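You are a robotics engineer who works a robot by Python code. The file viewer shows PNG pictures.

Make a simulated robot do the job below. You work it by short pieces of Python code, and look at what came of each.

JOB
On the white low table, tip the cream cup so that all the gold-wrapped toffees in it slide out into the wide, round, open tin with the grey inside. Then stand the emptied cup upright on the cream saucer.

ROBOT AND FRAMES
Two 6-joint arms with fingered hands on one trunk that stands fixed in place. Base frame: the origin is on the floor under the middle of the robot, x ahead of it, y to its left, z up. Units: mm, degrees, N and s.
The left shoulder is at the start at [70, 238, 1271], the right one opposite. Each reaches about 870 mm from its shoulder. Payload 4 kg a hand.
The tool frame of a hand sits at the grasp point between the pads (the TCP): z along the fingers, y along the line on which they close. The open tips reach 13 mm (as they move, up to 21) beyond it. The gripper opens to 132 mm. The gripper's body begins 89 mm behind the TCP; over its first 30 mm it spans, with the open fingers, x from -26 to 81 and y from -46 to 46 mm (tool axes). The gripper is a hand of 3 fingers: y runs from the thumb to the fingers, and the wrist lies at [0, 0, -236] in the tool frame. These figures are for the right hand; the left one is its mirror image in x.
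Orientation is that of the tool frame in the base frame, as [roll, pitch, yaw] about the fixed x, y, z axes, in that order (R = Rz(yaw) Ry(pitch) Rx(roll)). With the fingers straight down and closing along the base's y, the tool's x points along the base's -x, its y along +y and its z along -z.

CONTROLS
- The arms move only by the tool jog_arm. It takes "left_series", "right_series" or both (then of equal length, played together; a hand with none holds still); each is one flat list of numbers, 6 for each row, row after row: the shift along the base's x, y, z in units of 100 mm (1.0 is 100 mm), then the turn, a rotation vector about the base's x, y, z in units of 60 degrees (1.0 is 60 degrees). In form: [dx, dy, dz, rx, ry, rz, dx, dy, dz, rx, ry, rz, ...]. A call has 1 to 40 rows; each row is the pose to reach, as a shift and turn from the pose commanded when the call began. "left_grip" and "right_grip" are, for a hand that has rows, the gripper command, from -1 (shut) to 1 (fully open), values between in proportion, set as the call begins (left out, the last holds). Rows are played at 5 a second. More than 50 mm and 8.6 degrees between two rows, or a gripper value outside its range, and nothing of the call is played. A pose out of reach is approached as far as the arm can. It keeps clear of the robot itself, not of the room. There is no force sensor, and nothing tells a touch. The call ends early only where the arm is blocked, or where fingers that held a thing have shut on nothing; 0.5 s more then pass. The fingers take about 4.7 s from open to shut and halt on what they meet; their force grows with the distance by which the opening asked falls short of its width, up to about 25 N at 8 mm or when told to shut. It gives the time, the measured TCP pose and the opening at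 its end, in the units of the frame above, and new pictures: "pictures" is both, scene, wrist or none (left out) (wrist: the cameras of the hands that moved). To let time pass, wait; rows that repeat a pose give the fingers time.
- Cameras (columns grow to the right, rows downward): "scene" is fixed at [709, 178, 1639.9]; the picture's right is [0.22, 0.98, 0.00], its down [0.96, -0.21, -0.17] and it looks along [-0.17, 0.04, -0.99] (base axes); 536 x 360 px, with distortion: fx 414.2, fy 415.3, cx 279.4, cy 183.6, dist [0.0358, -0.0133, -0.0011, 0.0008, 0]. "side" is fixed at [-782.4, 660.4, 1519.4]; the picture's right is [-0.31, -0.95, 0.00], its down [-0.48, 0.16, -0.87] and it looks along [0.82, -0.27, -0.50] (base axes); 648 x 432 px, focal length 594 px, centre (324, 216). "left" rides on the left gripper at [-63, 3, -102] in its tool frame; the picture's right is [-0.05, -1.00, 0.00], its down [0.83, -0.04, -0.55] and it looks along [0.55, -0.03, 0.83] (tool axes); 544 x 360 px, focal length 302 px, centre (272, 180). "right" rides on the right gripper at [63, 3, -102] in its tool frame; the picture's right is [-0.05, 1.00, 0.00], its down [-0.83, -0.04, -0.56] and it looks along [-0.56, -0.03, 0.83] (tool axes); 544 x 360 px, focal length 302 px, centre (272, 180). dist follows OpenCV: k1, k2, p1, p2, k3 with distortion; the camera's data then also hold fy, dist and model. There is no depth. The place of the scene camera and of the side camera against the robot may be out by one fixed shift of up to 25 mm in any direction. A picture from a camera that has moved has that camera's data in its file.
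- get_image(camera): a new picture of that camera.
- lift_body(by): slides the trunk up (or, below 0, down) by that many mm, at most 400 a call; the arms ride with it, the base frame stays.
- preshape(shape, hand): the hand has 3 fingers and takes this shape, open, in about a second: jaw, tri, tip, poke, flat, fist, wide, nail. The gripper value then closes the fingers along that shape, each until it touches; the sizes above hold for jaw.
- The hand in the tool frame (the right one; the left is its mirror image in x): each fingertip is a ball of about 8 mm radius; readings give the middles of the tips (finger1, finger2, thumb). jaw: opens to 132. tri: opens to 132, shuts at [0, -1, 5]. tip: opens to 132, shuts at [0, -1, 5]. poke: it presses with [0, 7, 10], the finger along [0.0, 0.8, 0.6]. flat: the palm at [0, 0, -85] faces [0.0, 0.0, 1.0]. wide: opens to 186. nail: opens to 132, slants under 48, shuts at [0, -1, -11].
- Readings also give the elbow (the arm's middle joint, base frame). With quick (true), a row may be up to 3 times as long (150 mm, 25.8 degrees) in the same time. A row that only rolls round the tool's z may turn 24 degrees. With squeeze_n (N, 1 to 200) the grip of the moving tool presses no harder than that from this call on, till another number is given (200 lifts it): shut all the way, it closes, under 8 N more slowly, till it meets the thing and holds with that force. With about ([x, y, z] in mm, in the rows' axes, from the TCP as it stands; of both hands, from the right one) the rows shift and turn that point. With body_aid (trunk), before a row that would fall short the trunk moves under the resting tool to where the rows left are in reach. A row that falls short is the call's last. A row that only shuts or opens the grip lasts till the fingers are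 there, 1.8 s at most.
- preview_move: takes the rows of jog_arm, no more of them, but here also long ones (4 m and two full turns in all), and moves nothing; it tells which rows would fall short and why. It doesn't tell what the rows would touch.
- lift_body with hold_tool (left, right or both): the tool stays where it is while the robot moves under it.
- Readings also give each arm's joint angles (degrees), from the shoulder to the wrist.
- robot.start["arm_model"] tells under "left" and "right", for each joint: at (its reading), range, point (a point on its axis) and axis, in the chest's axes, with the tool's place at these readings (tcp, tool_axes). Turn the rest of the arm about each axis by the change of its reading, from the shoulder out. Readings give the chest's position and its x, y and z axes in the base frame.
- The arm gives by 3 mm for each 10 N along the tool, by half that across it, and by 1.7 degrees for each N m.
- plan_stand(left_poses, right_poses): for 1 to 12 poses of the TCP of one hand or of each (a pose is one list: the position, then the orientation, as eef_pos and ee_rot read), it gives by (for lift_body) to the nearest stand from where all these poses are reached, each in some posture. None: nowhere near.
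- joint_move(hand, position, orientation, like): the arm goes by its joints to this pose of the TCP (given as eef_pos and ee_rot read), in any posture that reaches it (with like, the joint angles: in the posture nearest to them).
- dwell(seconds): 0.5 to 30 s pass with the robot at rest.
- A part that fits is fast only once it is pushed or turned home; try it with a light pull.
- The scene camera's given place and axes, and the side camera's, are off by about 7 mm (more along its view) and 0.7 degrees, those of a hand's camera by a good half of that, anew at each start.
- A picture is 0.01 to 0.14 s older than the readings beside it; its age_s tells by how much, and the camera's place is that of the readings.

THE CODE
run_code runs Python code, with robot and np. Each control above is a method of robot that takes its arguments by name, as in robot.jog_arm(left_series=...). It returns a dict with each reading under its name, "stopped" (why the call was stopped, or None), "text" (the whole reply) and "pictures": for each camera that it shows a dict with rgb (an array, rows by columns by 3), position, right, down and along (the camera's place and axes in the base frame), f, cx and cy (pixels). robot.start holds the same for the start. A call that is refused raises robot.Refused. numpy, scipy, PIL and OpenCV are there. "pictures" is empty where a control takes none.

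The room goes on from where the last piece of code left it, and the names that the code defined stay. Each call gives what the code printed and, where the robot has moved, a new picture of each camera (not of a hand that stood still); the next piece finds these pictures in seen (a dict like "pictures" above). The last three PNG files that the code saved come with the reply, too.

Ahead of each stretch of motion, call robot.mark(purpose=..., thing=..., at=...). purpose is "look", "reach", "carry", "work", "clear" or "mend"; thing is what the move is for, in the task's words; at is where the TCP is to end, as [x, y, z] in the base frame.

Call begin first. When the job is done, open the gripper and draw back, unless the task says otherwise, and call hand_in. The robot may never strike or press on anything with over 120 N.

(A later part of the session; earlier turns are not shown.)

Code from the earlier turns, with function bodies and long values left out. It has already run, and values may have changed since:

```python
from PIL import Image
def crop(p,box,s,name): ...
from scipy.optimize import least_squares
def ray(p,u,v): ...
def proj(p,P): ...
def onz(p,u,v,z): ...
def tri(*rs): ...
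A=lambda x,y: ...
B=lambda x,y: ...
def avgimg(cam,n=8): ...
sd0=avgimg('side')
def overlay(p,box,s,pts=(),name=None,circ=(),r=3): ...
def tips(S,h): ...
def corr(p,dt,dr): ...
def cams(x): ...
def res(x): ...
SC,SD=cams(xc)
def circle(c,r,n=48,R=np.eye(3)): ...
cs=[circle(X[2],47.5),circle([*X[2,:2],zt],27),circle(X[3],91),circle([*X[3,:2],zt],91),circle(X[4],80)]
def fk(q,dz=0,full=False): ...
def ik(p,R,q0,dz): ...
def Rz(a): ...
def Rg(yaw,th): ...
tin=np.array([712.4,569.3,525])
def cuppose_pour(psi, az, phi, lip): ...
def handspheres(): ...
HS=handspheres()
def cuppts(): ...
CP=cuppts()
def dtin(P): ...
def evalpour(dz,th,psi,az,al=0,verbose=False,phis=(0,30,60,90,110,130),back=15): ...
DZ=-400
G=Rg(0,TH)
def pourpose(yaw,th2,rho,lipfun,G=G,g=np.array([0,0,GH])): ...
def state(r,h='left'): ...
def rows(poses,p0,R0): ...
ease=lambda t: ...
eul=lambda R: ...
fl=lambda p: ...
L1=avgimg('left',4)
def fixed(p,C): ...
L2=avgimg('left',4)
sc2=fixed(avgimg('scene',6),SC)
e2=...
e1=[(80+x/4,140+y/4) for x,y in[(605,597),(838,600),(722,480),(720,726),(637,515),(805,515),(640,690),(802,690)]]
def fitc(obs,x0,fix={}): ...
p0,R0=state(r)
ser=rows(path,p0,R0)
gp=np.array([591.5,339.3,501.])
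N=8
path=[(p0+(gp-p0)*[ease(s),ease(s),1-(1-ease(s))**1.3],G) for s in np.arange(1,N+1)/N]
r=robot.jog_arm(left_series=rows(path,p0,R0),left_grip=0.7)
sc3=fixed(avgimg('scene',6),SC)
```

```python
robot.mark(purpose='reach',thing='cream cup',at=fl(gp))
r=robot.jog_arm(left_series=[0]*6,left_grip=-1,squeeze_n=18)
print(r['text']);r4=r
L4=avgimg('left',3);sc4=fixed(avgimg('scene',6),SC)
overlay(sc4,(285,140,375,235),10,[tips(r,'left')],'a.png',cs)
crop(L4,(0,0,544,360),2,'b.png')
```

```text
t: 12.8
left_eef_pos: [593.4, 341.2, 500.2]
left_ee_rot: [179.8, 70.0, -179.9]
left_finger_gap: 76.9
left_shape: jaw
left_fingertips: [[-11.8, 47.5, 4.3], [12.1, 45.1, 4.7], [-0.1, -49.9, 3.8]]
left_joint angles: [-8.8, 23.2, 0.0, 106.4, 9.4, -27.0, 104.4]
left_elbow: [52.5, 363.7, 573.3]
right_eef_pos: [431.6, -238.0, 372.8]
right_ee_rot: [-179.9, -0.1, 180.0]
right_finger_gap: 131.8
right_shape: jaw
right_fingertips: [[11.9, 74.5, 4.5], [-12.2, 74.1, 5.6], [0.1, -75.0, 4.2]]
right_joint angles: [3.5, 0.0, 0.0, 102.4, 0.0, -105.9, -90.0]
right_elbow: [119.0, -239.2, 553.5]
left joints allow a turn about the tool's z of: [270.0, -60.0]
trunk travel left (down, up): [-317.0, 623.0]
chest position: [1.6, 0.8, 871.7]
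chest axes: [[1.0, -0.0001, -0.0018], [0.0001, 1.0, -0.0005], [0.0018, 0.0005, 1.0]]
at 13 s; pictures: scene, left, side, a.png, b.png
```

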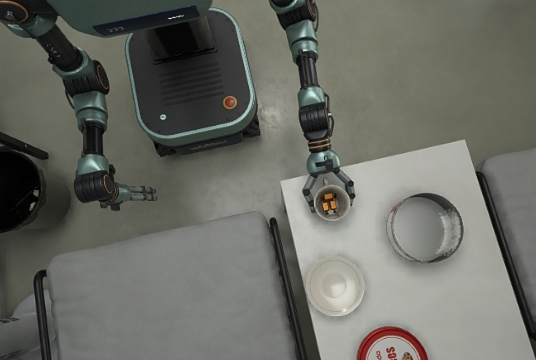

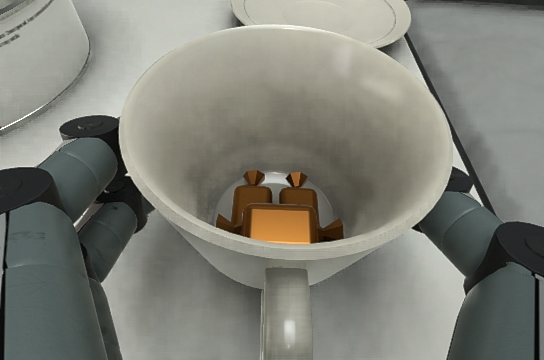

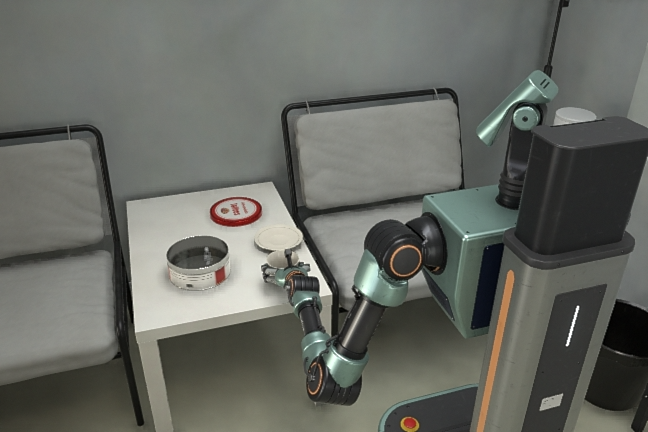

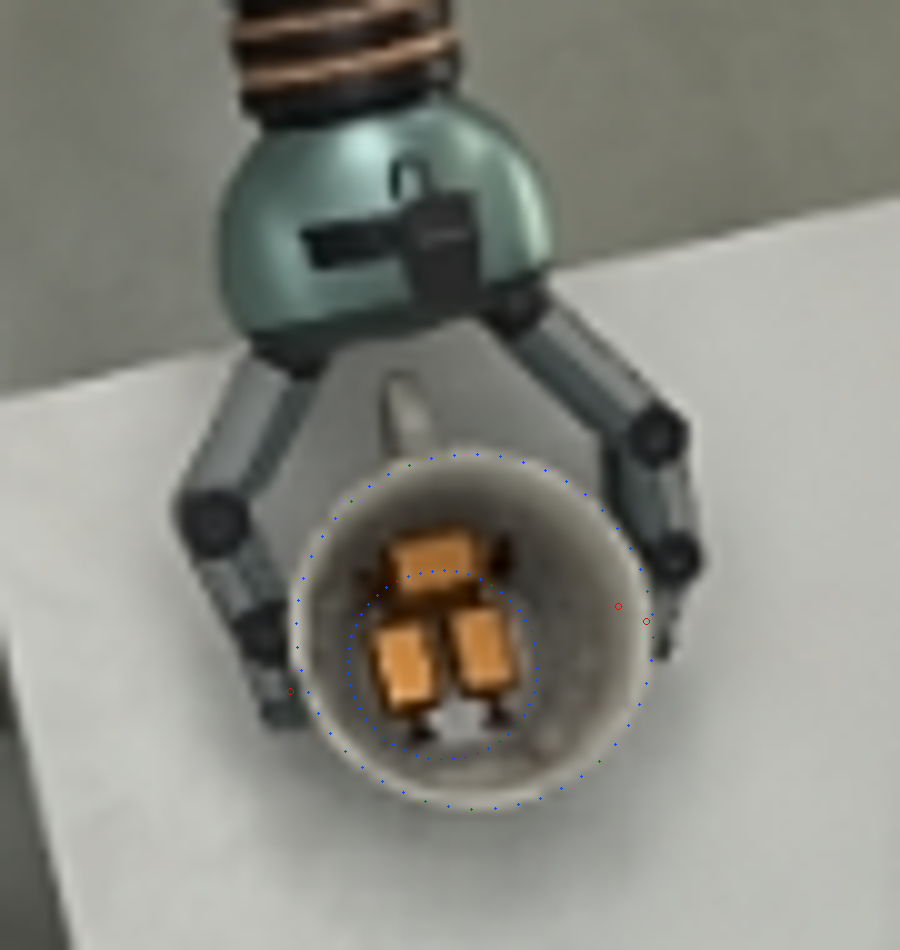

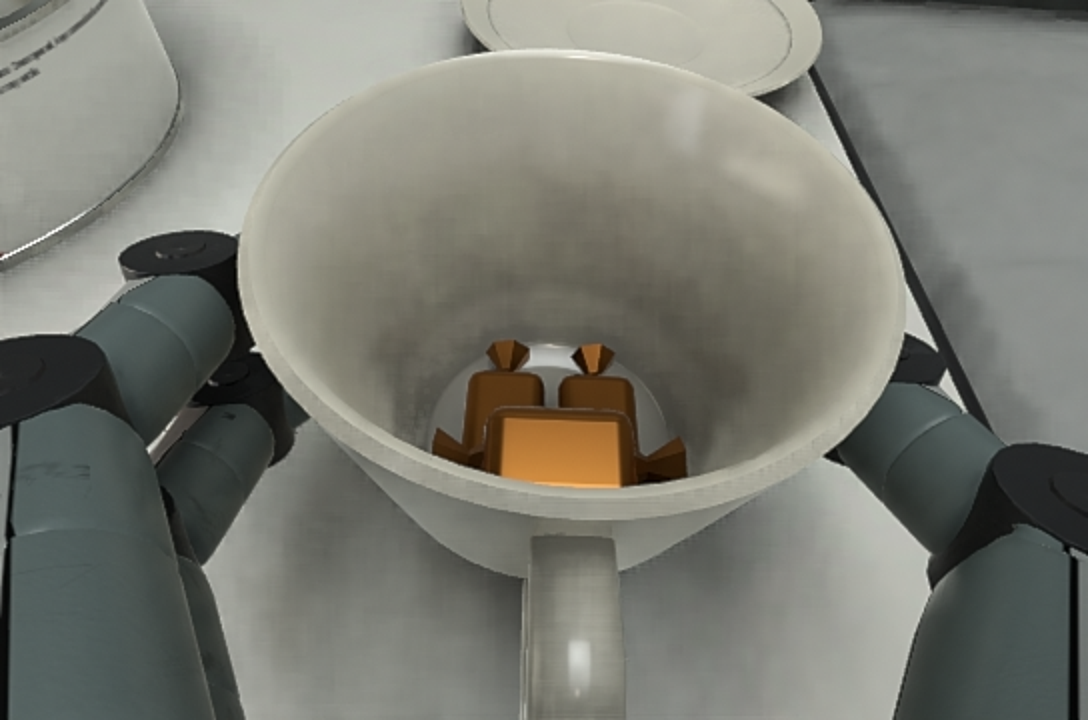

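```python
pg,Rgr=state(r4)
g=np.array([-0.5,2.0,50.3]);H=80;RR=48
lipf=lambda f:tin+[3,17,np.interp(f,[0,30,60,90,110,130],[112,88,52,20,8,3])]
def pp(rho,yaw=10):return pourpose(yaw,20,rho,lipf,G,g)
def check(path,q=None,every=1):
    q=np.array(r['left_joint angles']) if q is None else q
    for i,(p,R) in enumerate(path):
        q,e=ik(p,R,q,DZ);Rc=R@G.T;pc=p-Rc@g;hs=HS[:,:3]@R.T+p;cp=CP@Rc.T+pc
        if i%every==0 or i==len(path)-1:print(i,p.round(),'tilt',np.degrees(np.arccos(min(1,Rc[2,2]))).round(),q.round(),round(e,1),'hand-tin',(dtin(hs)-HS[:,3]).min().round(),'cup-tin',dtin(cp).min().round(),'cup z',cp[:,2].min().round())
    return q
def bez(P,t):
    P=[np.array(x,float) for x in P]
    while len(P)>1:P=[a+(b-a)*t for a,b in zip(P[:-1],P[1:])]
    return P[0]
pe,Re=pp(30)[:2];N=18;carry=[]
for s in np.arange(1,N+1)/N:
    t=ease(s);rho=30*ease(np.clip((s-.5)/.5,0,1))
    carry.append((bez([pg,pg+[0,0,115],pe+[-70,-200,20],pe],t),Rg(10*ease(t),20)@Rz(rho)))
q=check(carry)
N=30;ss=np.arange(1,N+1)/N
from scipy.interpolate import PchipInterpolator as PC
rh=PC([0,.07,.3,.93,1],[30,38,80,146,150])(ss)
pour=[pp(x)[:2] for x in rh];check(pour,q,3)
p0,R0=state(r)
print(robot.preview_move(left_series=rows(carry+pour[1::2],p0,R0))['text']);rows(carry,p0,R0);_=rows(pour,pe,Re)
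```

```text
0 [593. 341. 503.] tilt 0.0 [ -9.  23.   0. 107.  10. -27. 104.] 0.0 hand-tin 104.0 cup-tin 120.0 cup z 453.0
1 [594. 342. 512.] tilt 0.0 [ -9.  24.   0. 108.  10. -29. 105.] 0.0 hand-tin 104.0 cup-tin 120.0 cup z 461.0
2 [594. 343. 524.] tilt 0.0 [ -8.  25.   0. 110.  10. -31. 107.] 0.0 hand-tin 103.0 cup-tin 121.0 cup z 474.0
3 [596. 346. 539.] tilt 0.0 [ -8.  27.   0. 111.   9. -33. 109.] 0.0 hand-tin 102.0 cup-tin 120.0 cup z 489.0
4 [598. 352. 555.] tilt 0.0 [ -7.  29.   0. 113.  10. -35. 111.] 0.0 hand-tin 99.0 cup-tin 116.0 cup z 505.0
5 [602. 362. 571.] tilt 0.0 [ -6.  32.   0. 114.  10. -37. 113.] 0.0 hand-tin 93.0 cup-tin 109.0 cup z 521.0
6 [608. 376. 585.] tilt 0.0 [ -4.  35.   0. 114.  11. -39. 116.] 0.0 hand-tin 85.0 cup-tin 97.0 cup z 535.0
7 [616. 395. 597.] tilt 0.0 [ -3.  38.   0. 113.  13. -39. 118.] 0.0 hand-tin 77.0 cup-tin 84.0 cup z 547.0
8 [626. 418. 607.] tilt 0.0 [ -1.  42.   0. 110.  15. -39. 120.] 0.0 hand-tin 69.0 cup-tin 66.0 cup z 556.0
9 [636. 445. 613.] tilt 1.0 [  1.  44.   0. 106.  18. -38. 119.] 0.0 hand-tin 66.0 cup-tin 47.0 cup z 563.0
10 [648. 476. 617.] tilt 4.0 [  4.  46.   0. 101.  21. -35. 114.] 0.0 hand-tin 71.0 cup-tin 42.0 cup z 565.0
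11 [661. 508. 619.] tilt 7.0 [  7.  48.   0.  95.  27. -33. 105.] 0.0 hand-tin 78.0 cup-tin 40.0 cup z 565.0
12 [673. 541. 619.] tilt 12.0 [ 11.  48.   0.  88.  33. -31.  93.] 0.0 hand-tin 70.0 cup-tin 46.0 cup z 564.0
13 [685. 573. 618.] tilt 16.0 [ 15.  48.   0.  80.  41. -29.  77.] 0.0 hand-tin 74.0 cup-tin 56.0 cup z 561.0
14 [695. 601. 616.] tilt 21.0 [ 20.  47.   0.  72.  50. -28.  61.] 0.0 hand-tin 79.0 cup-tin 51.0 cup z 558.0
15 [703. 624. 614.] tilt 25.0 [ 25.  46.   0.  65.  57. -28.  47.] 0.0 hand-tin 79.0 cup-tin 43.0 cup z 556.0
16 [708. 639. 612.] tilt 27.0 [ 28.  46.   0.  60.  63. -28.  36.] 0.0 hand-tin 77.0 cup-tin 36.0 cup z 554.0
17 [710. 644. 612.] tilt 28.0 [ 29.  45.   0.  57.  65. -28.  32.] 0.0 hand-tin 75.0 cup-tin 33.0 cup z 554.0
0 [711. 644. 612.] tilt 31.0 [ 30.  45.   0.  57.  65. -28.  29.] 0.0 hand-tin 72.0 cup-tin 32.0 cup z 554.0
3 [714. 643. 609.] tilt 45.0 [ 30.  45.   0.  56.  64. -28.  13.] 0.0 hand-tin 59.0 cup-tin 29.0 cup z 553.0
6 [718. 635. 605.] tilt 64.0 [ 30.  43.   0.  57.  63. -27.  -6.] 0.0 hand-tin 43.0 cup-tin 32.0 cup z 556.0
9 [720. 625. 600.] tilt 78.0 [ 30.  43.   0.  58.  60. -27. -20.] 0.0 hand-tin 35.0 cup-tin 34.0 cup z 556.0
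12 [721. 615. 595.] tilt 90.0 [ 29.  42.   0.  59.  57. -26. -31.] 0.0 hand-tin 29.0 cup-tin 34.0 cup z 546.0
15 [721. 606. 593.] tilt 100.0 [ 28.  41.   0.  61.  54. -26. -39.] 0.0 hand-tin 29.0 cup-tin 39.0 cup z 540.0
18 [720. 597. 590.] tilt 109.0 [ 26.  41.   0.  63.  51. -26. -47.] 0.0 hand-tin 29.0 cup-tin 44.0 cup z 534.0
21 [718. 589. 589.] tilt 117.0 [ 25.  41.   0.  66.  49. -26. -53.] 0.0 hand-tin 31.0 cup-tin 51.0 cup z 532.0
24 [715. 584. 588.] tilt 123.0 [ 24.  41.   0.  67.  47. -26. -59.] 0.0 hand-tin 34.0 cup-tin 51.0 cup z 531.0
27 [712. 580. 586.] tilt 128.0 [ 22.  41.   0.  69.  45. -26. -65.] 0.0 hand-tin 34.0 cup-tin 48.0 cup z 530.0
29 [710. 578. 585.] tilt 130.0 [ 22.  41.   0.  69.  45. -26. -68.] 0.0 hand-tin 32.0 cup-tin 47.0 cup z 529.0
rows 33 max step [35.4 13.4]
every row is in reach
left fingertips at the last pose, as now bent (base frame): [[726.0, 534.0, 596.0], [731.0, 548.0, 614.0], [697.0, 620.0, 560.0]]
rows 18 max step [35.4  4.8]
rows 30 max step [3.8 6.8]
at 13 s; pictures: scene, side
```

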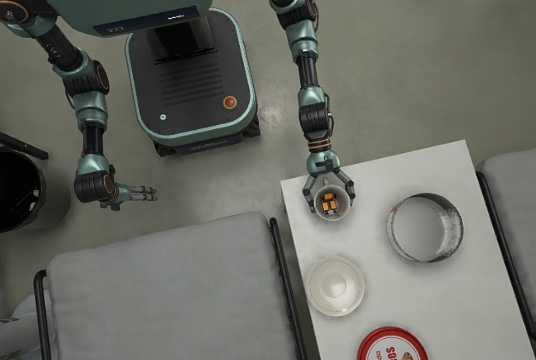

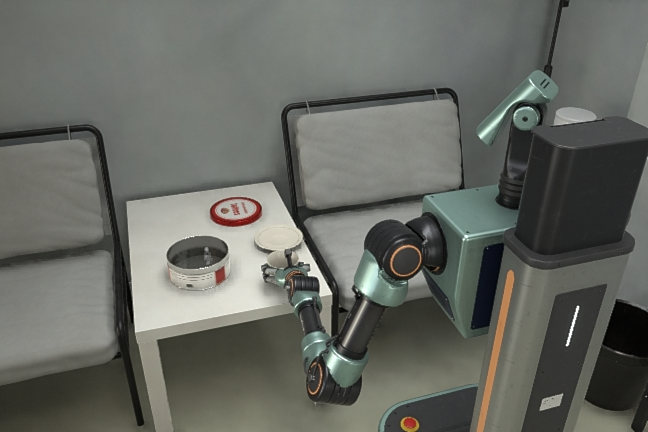

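```python
robot.mark(purpose='carry',thing='cream cup',at=fl(pe))
r=robot.jog_arm(left_series=rows(carry,p0,R0))
print(r['stopped'],r['text']);r5=r
L5=avgimg('left',3);sc5=fixed(avgimg('scene',4),SC);sd5=fixed(avgimg('side',4),SD)
def cuprings(r):
    p,R=state(r);Rc=R@G.T;pc=p-Rc@g
    return [circle(pc+Rc[:,2]*H,RR,48,Rc),circle(pc,27,24,Rc)]
overlay(sc5,(370,160,510,290),7,[],'a.png',cuprings(r)+[circle(tin,91)])
overlay(sd5,(130,190,270,300),7,[],'b.png',cuprings(r)+[circle(tin,91)])
Image.fromarray(((L4['rgb'].astype(int)+L5['rgb'])//2).astype(np.uint8)).resize((1088,720)).save('c.png')
```

```text
rows 18 max step [35.4  4.8]
None t: 17.5
left_eef_pos: [709.5, 646.0, 612.9]
left_ee_rot: [126.6, 54.6, 130.8]
left_finger_gap: 76.1
left_shape: jaw
left_fingertips: [[-12.0, 46.0, 5.3], [12.6, 44.6, 4.5], [-0.1, -49.9, 3.8]]
left_joint angles: [28.8, 46.2, 0.0, 58.2, 65.5, -28.1, 32.4]
left_elbow: [201.6, 469.1, 691.6]
right_eef_pos: [431.7, -237.8, 372.8]
right_ee_rot: [-179.9, -0.1, 180.0]
right_finger_gap: 131.8
right_shape: jaw
right_fingertips: [[11.9, 74.5, 4.5], [-12.2, 74.1, 5.6], [0.1, -75.0, 4.2]]
right_joint angles: [3.4, 0.1, 0.0, 102.5, 0.0, -105.9, -90.0]
right_elbow: [119.0, -239.2, 553.5]
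left joints allow a turn about the tool's z of: [200.0, -140.0]
trunk travel left (down, up): [-317.0, 623.0]
chest position: [2.1, 1.8, 870.5]
chest axes: [[1.0, 0.0, -0.0027], [0.0, 1.0, -0.0014], [0.0027, 0.0014, 1.0]]
at 18 s; pictures: scene, left, side, a.png, b.png, c.png
```

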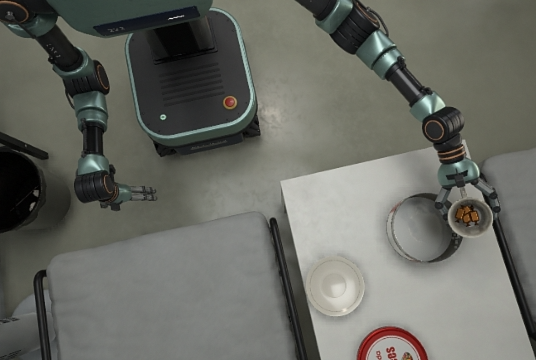

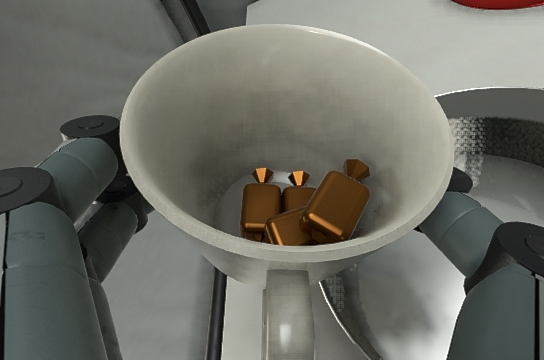

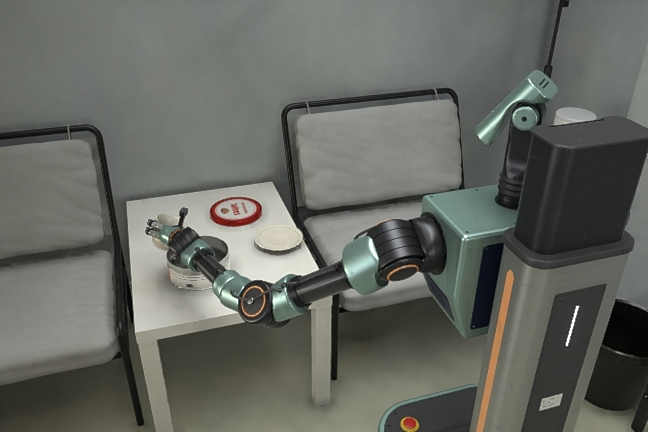

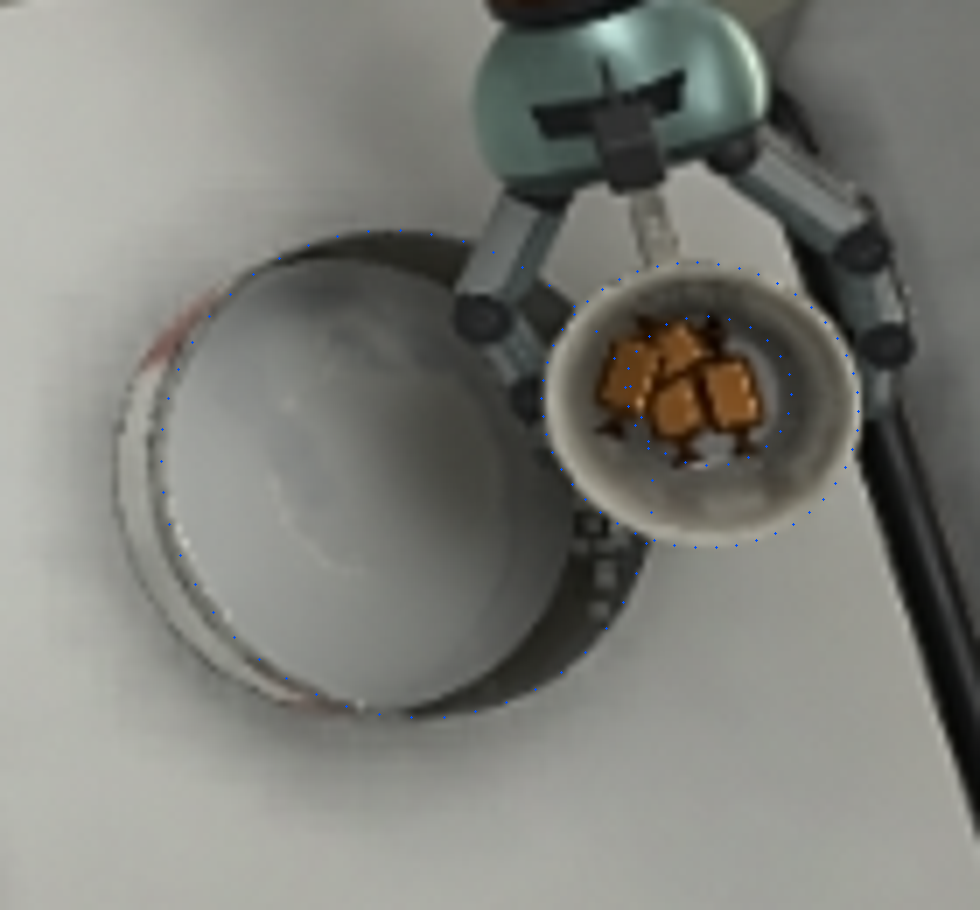

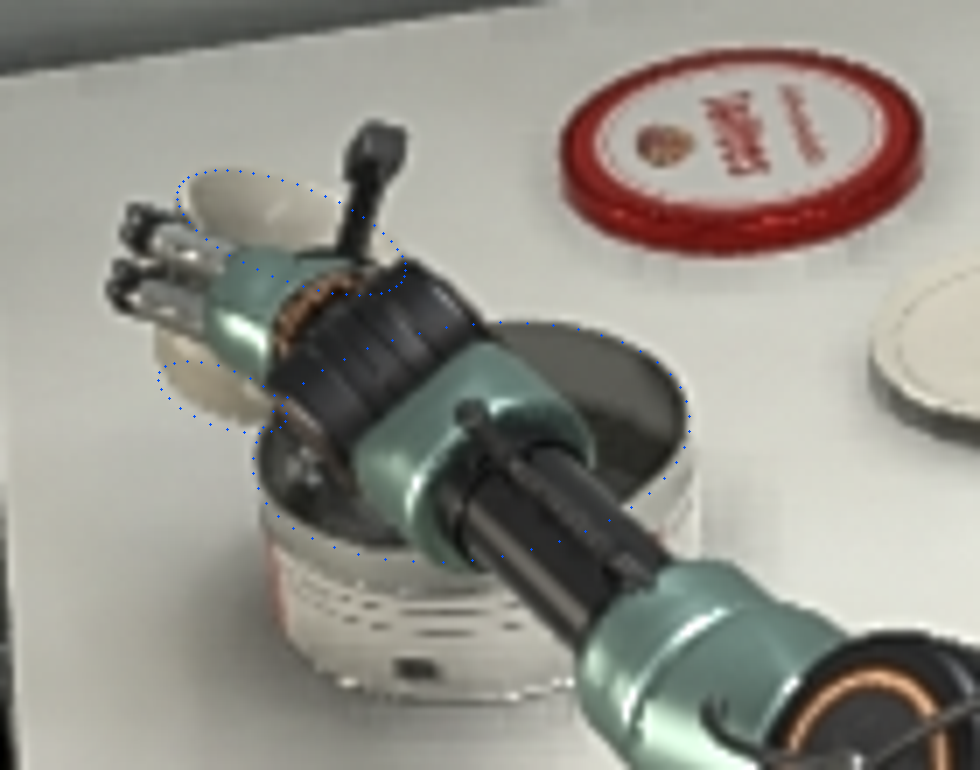

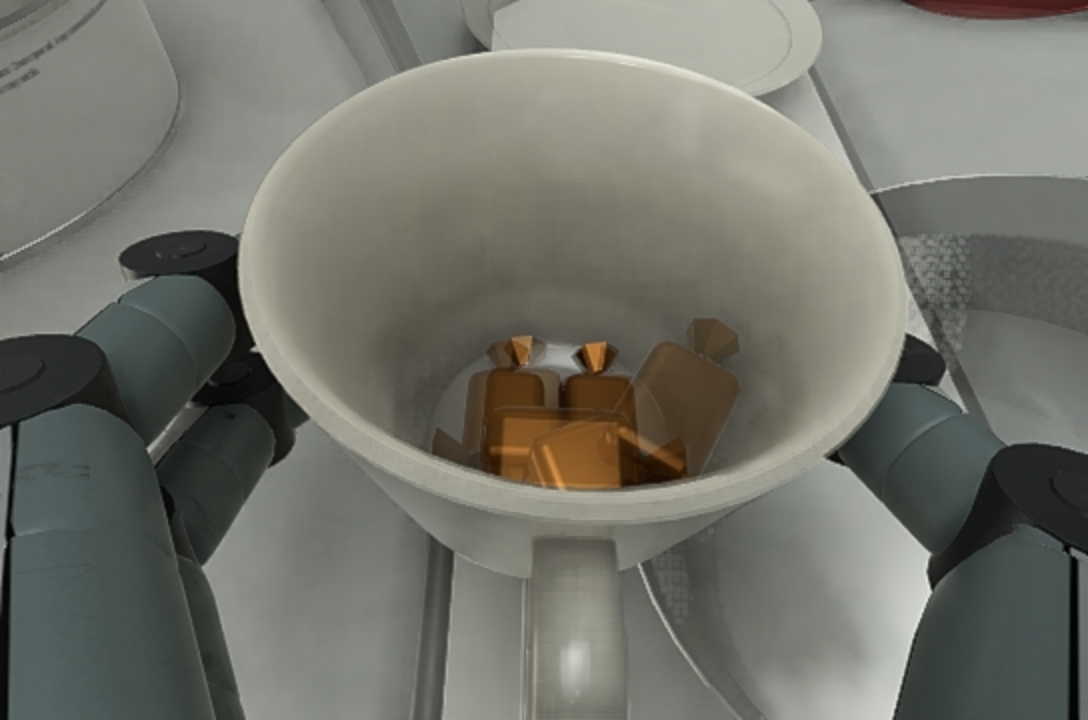

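```python
robot.mark(purpose='work',thing='cream cup: tip the toffees into the tin',at=fl(pour[-1][0]))
r=robot.jog_arm(left_series=rows(pour,pe,Re))
print(r['stopped'],r['text']);r6=r
L6=avgimg('left',3);sc6=fixed(avgimg('scene',4),SC);sd6=fixed(avgimg('side',4),SD)
overlay(sc6,(370,160,510,290),7,[],'a.png',cuprings(r)+[circle(tin,91)])
overlay(sd6,(130,190,270,300),7,[],'b.png',cuprings(r)+[circle(tin,91)])
crop(L6,(0,0,544,360),2,'c.png')
```

```text
rows 30 max step [3.8 6.8]
None t: 23.8
left_eef_pos: [708.9, 578.3, 584.6]
left_ee_rot: [126.7, -54.3, 69.0]
left_finger_gap: 75.9
left_shape: jaw
left_fingertips: [[-12.0, 46.0, 5.3], [12.6, 44.6, 4.5], [-0.1, -49.9, 3.8]]
left_joint angles: [21.2, 41.4, 0.0, 70.6, 43.3, -26.6, -65.5]
left_elbow: [184.7, 451.6, 658.0]
right_eef_pos: [431.6, -237.7, 372.9]
right_ee_rot: [-179.9, -0.1, 180.0]
right_finger_gap: 131.8
right_shape: jaw
right_fingertips: [[11.9, 74.5, 4.5], [-12.2, 74.1, 5.6], [0.1, -75.0, 4.2]]
right_joint angles: [3.4, 0.0, 0.0, 102.5, 0.0, -105.9, -90.0]
right_elbow: [119.0, -239.2, 553.5]
left joints allow a turn about the tool's z of: [100.0, -240.0]
trunk travel left (down, up): [-317.0, 623.0]
chest position: [2.0, 1.6, 870.5]
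chest axes: [[1.0, 0.0, -0.0025], [0.0, 1.0, -0.0012], [0.0025, 0.0012, 1.0]]
at 24 s; pictures: scene, left, side, a.png, b.png, c.png
```

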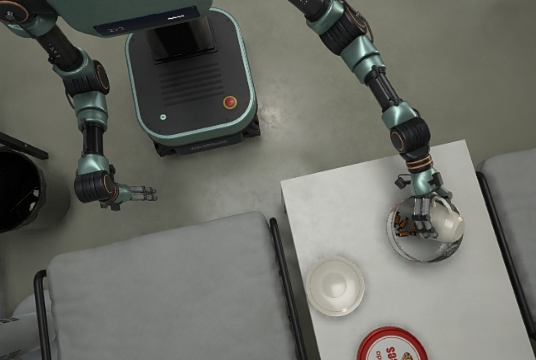

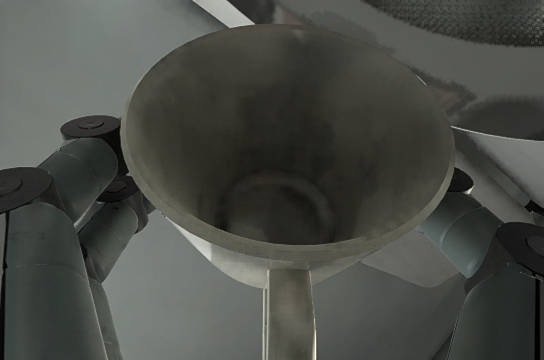

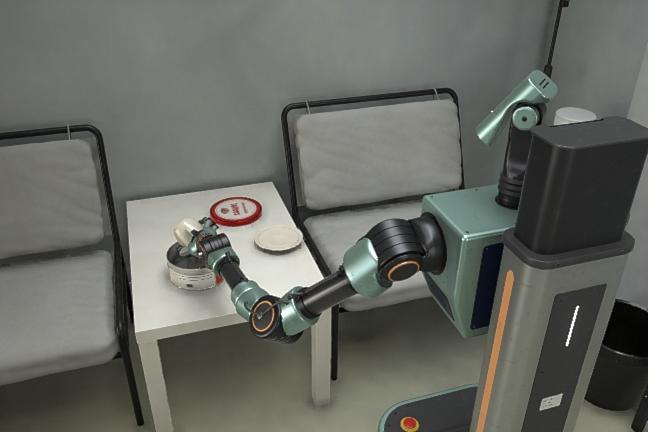

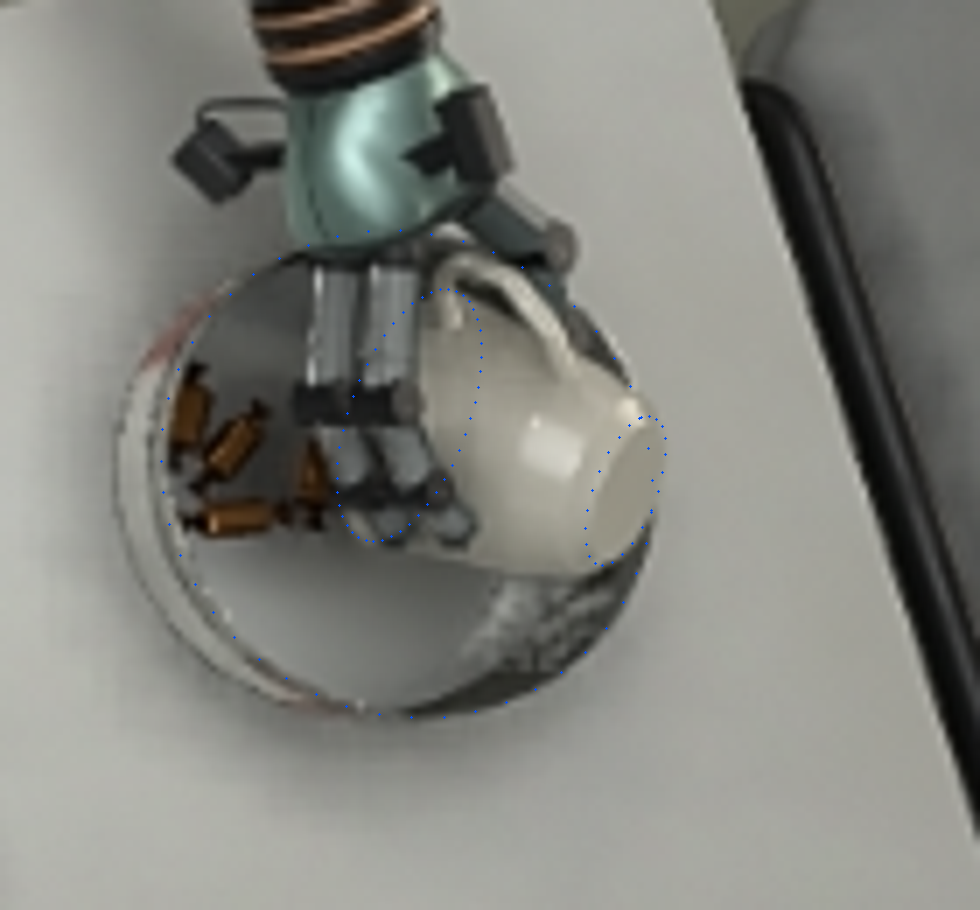

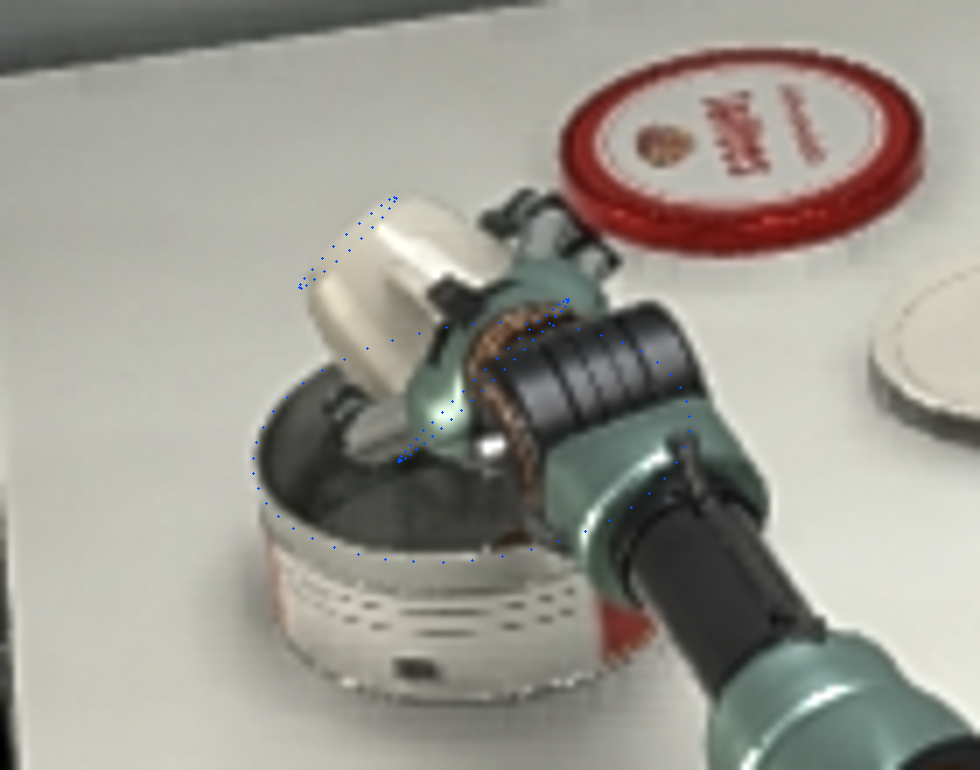

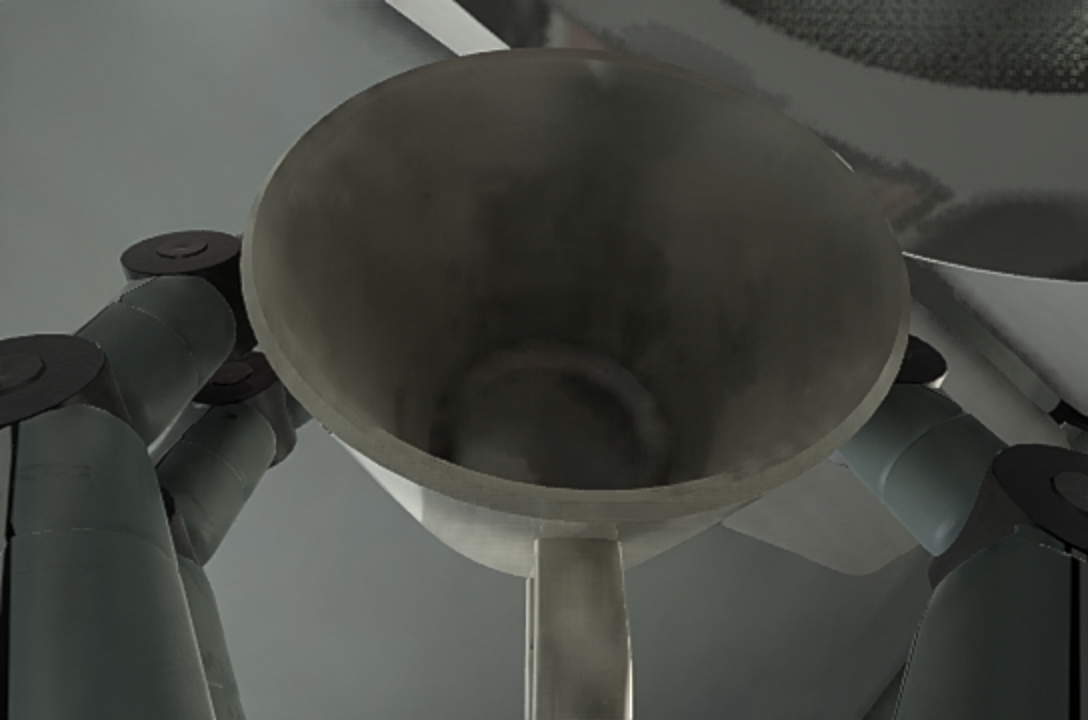

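```python
p,R=state(r)
for a,b in(((475,135),(452,296)),((500,170),(445,285)),((478,92),(455,305))):
    X1,e=tri(ray(SC,370+a[0]/7,160+a[1]/7),ray(SD,130+b[0]/7,190+b[1]/7));print('block',R.T@(X1-p),e)
def toolplane(C,u,r):
    p,R=state(r);o,d=ray(C,*u);o=R.T@(o-p);d=R.T@d;return (o-d*o[1]/d[1]).round()
for a in((478,88),(512,168),(490,185),(440,105),(410,155),(210,160),(175,158)):print(a,toolplane(SC,(370+a[0]/7,160+a[1]/7),r))
crop(sd0,(195,100,275,180),12,'a.png')
crop(sc6,(390,160,455,210),16,'b.png')
# saucer well
wellL2=[(180+x/5,20+y/5) for x,y in[(495,20),(540,58),(640,83),(720,70),(755,30)]]
print(tri(ray(SC,*A(257,624)),ray(SD,245+408/12,215+298/12),ray(L1,80+802/4,140+250/4)))
print(tri(ray(SC,*A(261,624)),ray(SD,245+405/12,215+272/12),ray(L1,80+805/4,140+244/4)))
overlay(L2,(220,0,400,70),6,[],'c.png',[circle([810,300.5,466],80),circle([810,300.5,455],33)])
```

```text
block [  38.11    2.91 -119.26] [0.3, 0.3]
block [  41.5     3.95 -106.52] [1.7, 1.7]
block [  40.04   -0.48 -133.36] [1.2, 1.2]
(478, 88) [  42.    0. -135.]
(512, 168) [  45.    0. -105.]
(490, 185) [  35.   -0. -100.]
(440, 105) [  26.    0. -130.]
(410, 155) [   8.    0. -112.]
(210, 160) [ -75.    0. -116.]
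(175, 158) [ -91.    0. -118.]
(array([809.7, 300.9, 456.2]), [1.8, 2.5, 4.0])
(array([809. , 301.3, 465. ]), [1.9, 2.4, 3.4])
at 24 s; pictures: a.png, b.png, c.png
```

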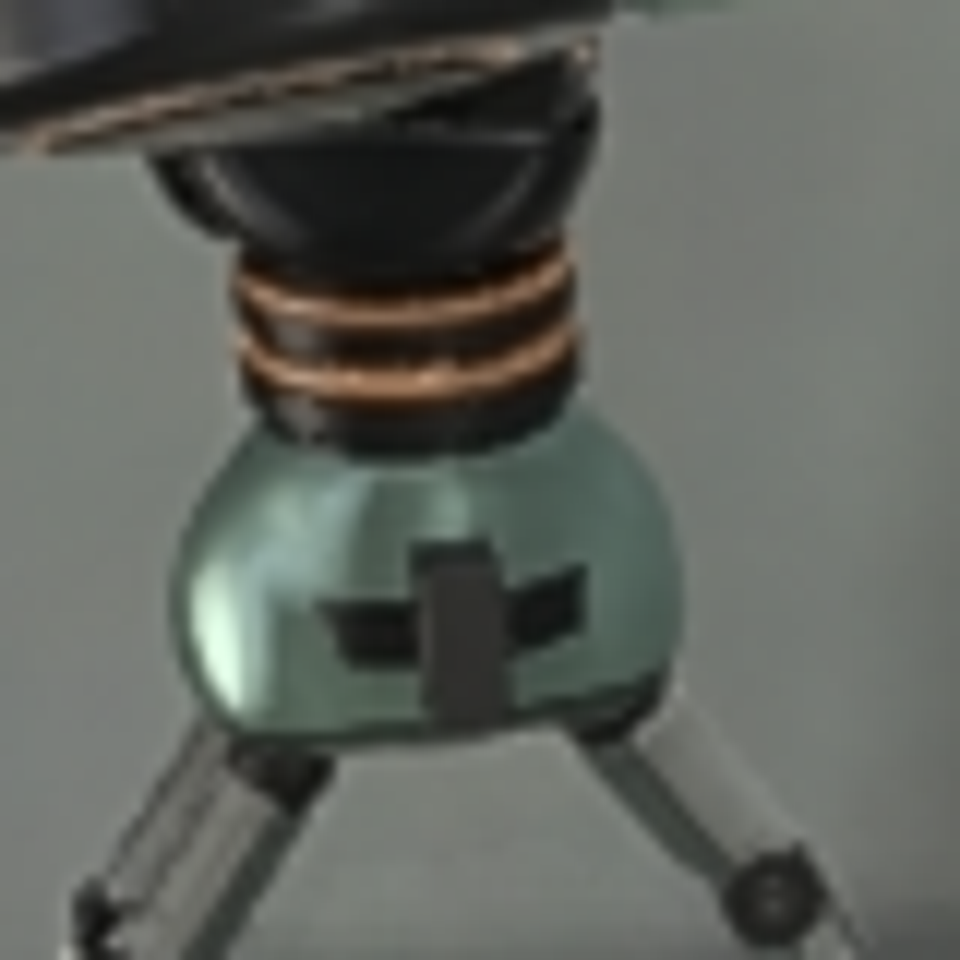

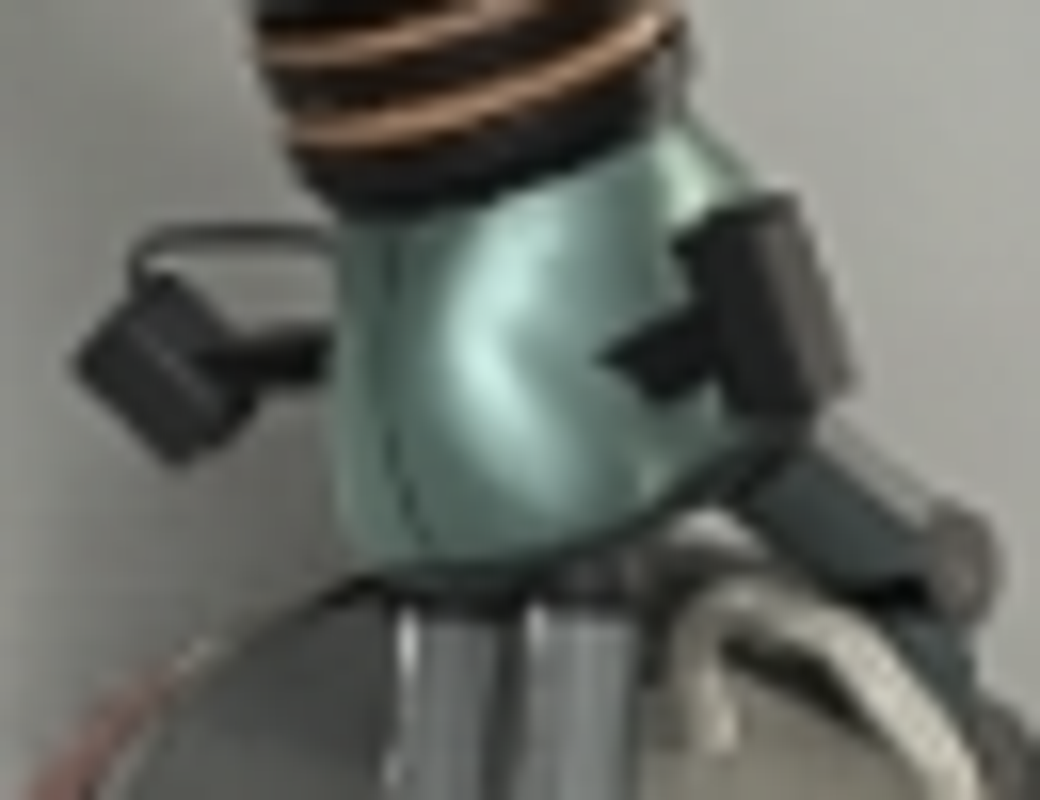

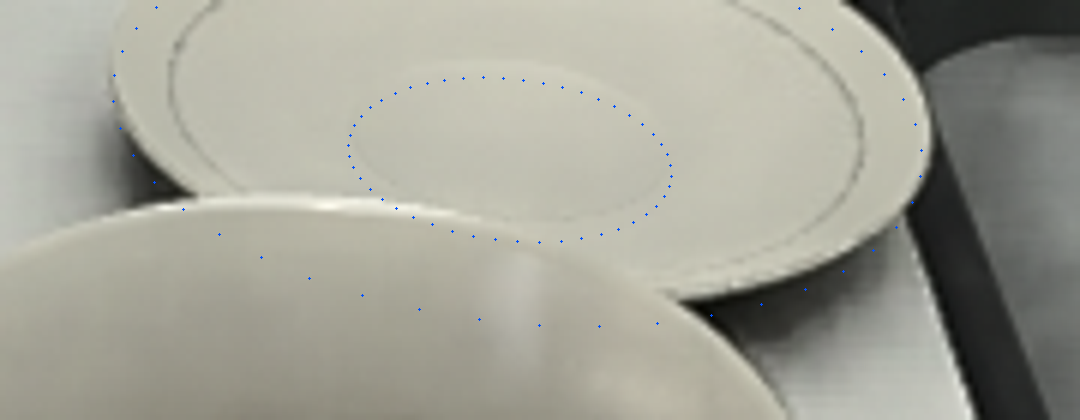

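```python
HS=np.vstack([HS,[32,0,-118,18],[-72,0,-115,20]])
ps,Rs=pour[-1];ph=np.array([809.5,302.0,527.]);N=30;back=[]
rf=PC([0,.04,.12,.6,.72,.8,1],[150,147,131,19,3,0,0])
for s in np.arange(1,N+1)/N:
    t=ease(s)
    back.append((bez([ps,ps+[15,-55,45],ph+[-25,60,115],ph+[0,0,70],ph],t),Rg(10*(1-ease(min(1,s/.85))),20)@Rz(float(rf(s)))))
check(back)
ser=rows(back,ps,Rs);print(robot.preview_move(left_series=ser)['text'])
```

```text
0 [710. 578. 586.] tilt 129.0 [ 22.  41.   0.  70.  45. -26. -65.] 0.0 hand-tin 34.0 cup-tin 48.0 cup z 529.0
1 [711. 575. 587.] tilt 126.0 [ 22.  41.   0.  70.  44. -26. -60.] 0.0 hand-tin 37.0 cup-tin 51.0 cup z 531.0
2 [712. 572. 590.] tilt 121.0 [ 22.  41.   0.  71.  44. -27. -52.] 0.0 hand-tin 37.0 cup-tin 55.0 cup z 533.0
3 [713. 566. 593.] tilt 115.0 [ 22.  40.   0.  72.  43. -28. -44.] 0.0 hand-tin 38.0 cup-tin 57.0 cup z 537.0
4 [716. 559. 597.] tilt 109.0 [ 22.  40.   0.  73.  41. -29. -35.] 0.0 hand-tin 42.0 cup-tin 53.0 cup z 541.0
5 [719. 549. 602.] tilt 103.0 [ 22.  39.   0.  74.  40. -30. -26.] 0.0 hand-tin 45.0 cup-tin 49.0 cup z 547.0
6 [723. 538. 606.] tilt 96.0 [ 23.  38.   0.  75.  38. -31. -17.] 0.0 hand-tin 45.0 cup-tin 43.0 cup z 554.0
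7 [727. 524. 610.] tilt 89.0 [ 23.  37.   0.  76.  36. -32.  -8.] 0.0 hand-tin 42.0 cup-tin 40.0 cup z 561.0
8 [732. 509. 614.] tilt 81.0 [ 24.  35.   0.  77.  34. -34.   2.] 0.0 hand-tin 35.0 cup-tin 45.0 cup z 569.0
9 [738. 492. 617.] tilt 73.0 [ 25.  33.   0.  78.  31. -35.  11.] 0.0 hand-tin 30.0 cup-tin 48.0 cup z 571.0
10 [745. 473. 619.] tilt 65.0 [ 26.  31.   0.  79.  29. -36.  20.] 0.0 hand-tin 41.0 cup-tin 46.0 cup z 571.0
11 [752. 454. 621.] tilt 58.0 [ 27.  28.   0.  79.  26. -37.  28.] 0.0 hand-tin 61.0 cup-tin 45.0 cup z 569.0
12 [759. 435. 621.] tilt 50.0 [ 28.  26.   0.  79.  24. -38.  36.] 0.0 hand-tin 84.0 cup-tin 51.0 cup z 566.0
13 [766. 416. 619.] tilt 43.0 [ 29.  23.   0.  79.  22. -38.  44.] 0.0 hand-tin 108.0 cup-tin 63.0 cup z 563.0
14 [773. 397. 617.] tilt 36.0 [ 30.  20.   0.  78.  19. -39.  51.] 0.0 hand-tin 110.0 cup-tin 74.0 cup z 559.0
15 [779. 380. 613.] tilt 29.0 [ 30.  18.   0.  77.  18. -38.  57.] 0.0 hand-tin 109.0 cup-tin 84.0 cup z 555.0
16 [785. 364. 608.] tilt 23.0 [ 31.  16.   0.  76.  16. -37.  63.] 0.0 hand-tin 110.0 cup-tin 96.0 cup z 551.0
17 [791. 350. 602.] tilt 18.0 [ 32.  14.   0.  74.  15. -37.  68.] 0.0 hand-tin 110.0 cup-tin 109.0 cup z 545.0
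18 [795. 338. 595.] tilt 13.0 [ 32.  12.   0.  73.  14. -35.  73.] 0.0 hand-tin 111.0 cup-tin 122.0 cup z 540.0
19 [799. 328. 588.] tilt 8.0 [ 33.  11.   0.  71.  13. -34.  77.] 0.0 hand-tin 111.0 cup-tin 132.0 cup z 534.0
20 [802. 320. 579.] tilt 4.0 [ 33.  10.   0.  69.  13. -32.  81.] 0.0 hand-tin 112.0 cup-tin 139.0 cup z 527.0
21 [805. 314. 571.] tilt 2.0 [ 33.   9.   0.  67.  13. -31.  82.] 0.0 hand-tin 113.0 cup-tin 145.0 cup z 520.0
22 [807. 309. 562.] tilt 1.0 [ 33.   8.   0.  66.  13. -29.  83.] 0.0 hand-tin 114.0 cup-tin 149.0 cup z 512.0
23 [808. 306. 554.] tilt 0.0 [ 33.   8.   0.  64.  13. -28.  83.] 0.0 hand-tin 114.0 cup-tin 151.0 cup z 504.0
24 [809. 304. 547.] tilt 0.0 [ 34.   8.   0.  63.  14. -27.  82.] 0.0 hand-tin 115.0 cup-tin 152.0 cup z 497.0
25 [809. 303. 540.] tilt 0.0 [ 34.   7.   0.  61.  14. -25.  82.] 0.0 hand-tin 115.0 cup-tin 152.0 cup z 490.0
26 [809. 302. 535.] tilt 0.0 [ 34.   7.   0.  60.  14. -24.  81.] 0.0 hand-tin 115.0 cup-tin 152.0 cup z 484.0
27 [809. 302. 531.] tilt 0.0 [ 34.   7.   0.  59.  15. -24.  81.] 0.0 hand-tin 115.0 cup-tin 151.0 cup z 480.0
28 [809. 302. 528.] tilt 0.0 [ 34.   7.   0.  59.  15. -23.  81.] 0.0 hand-tin 115.0 cup-tin 151.0 cup z 478.0
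29 [810. 302. 527.] tilt 0.0 [ 34.   7.   0.  59.  15. -23.  80.] 0.0 hand-tin 115.0 cup-tin 151.0 cup z 477.0
rows 30 max step [20.7  8.5]
every row is in reach
left fingertips at the last pose, as now bent (base frame): [[818.0, 348.0, 537.0], [809.0, 346.0, 514.0], [812.0, 252.0, 526.0]]
at 24 s; pictures: scene, side
```

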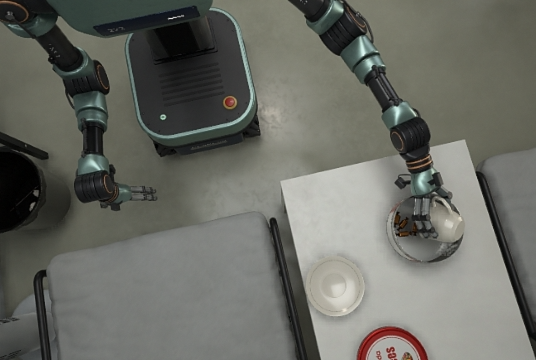

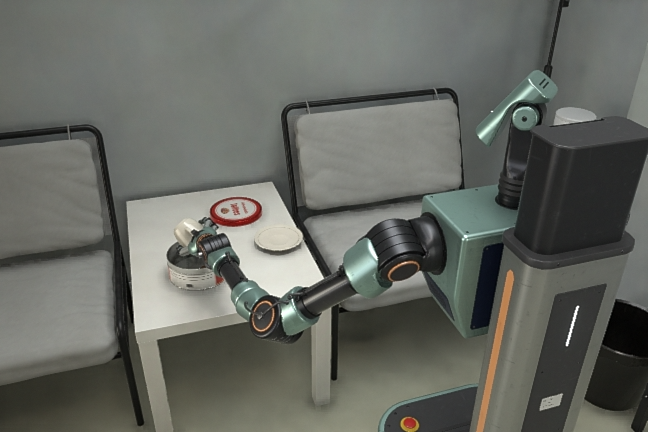

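```python
robot.mark(purpose='carry',thing='emptied cream cup, onto the cream saucer',at=[809.5,302,505.5])
r=robot.jog_arm(left_series=ser)
print(r['stopped'],r['text']);r7=r
L7=avgimg('left',3);sc7=fixed(avgimg('scene',6),SC);sd7=fixed(avgimg('side',6),SD)
sa=[circle([810.5,300.5,466],80)]
overlay(sc7,(290,170,480,330),6,[],'a.png',cuprings(r)+[circle(tin,91)]+sa)
overlay(sd7,(235,185,335,275),10,[],'b.png',cuprings(r)+sa)
overlay(L7,(0,0,544,360),2,[],'c.png',cuprings(r)+sa)
```

```text
None t: 30.1
left_eef_pos: [808.0, 300.2, 527.9]
left_ee_rot: [179.9, 69.9, 179.6]
left_finger_gap: 75.9
left_shape: jaw
left_fingertips: [[-12.0, 46.0, 5.3], [12.6, 44.6, 4.5], [-0.1, -49.9, 3.8]]
left_joint angles: [33.0, 7.3, 0.0, 60.3, 15.2, -23.7, 80.3]
left_elbow: [266.4, 277.6, 621.0]
right_eef_pos: [431.7, -238.0, 372.6]
right_ee_rot: [-179.9, -0.1, 180.0]
right_finger_gap: 131.8
right_shape: jaw
right_fingertips: [[11.9, 74.5, 4.5], [-12.2, 74.1, 5.6], [0.1, -75.0, 4.2]]
right_joint angles: [3.4, 0.0, 0.0, 102.5, 0.0, -105.9, -90.0]
right_elbow: [119.0, -239.2, 553.5]
left joints allow a turn about the tool's z of: [250.0, -90.0]
trunk travel left (down, up): [-317.0, 623.0]
chest position: [2.9, -0.0, 871.9]
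chest axes: [[1.0, 0.0, -0.003], [0.0, 1.0, -0.0003], [0.003, 0.0003, 1.0]]
at 30 s; pictures: scene, left, side, a.png, b.png, c.png
```

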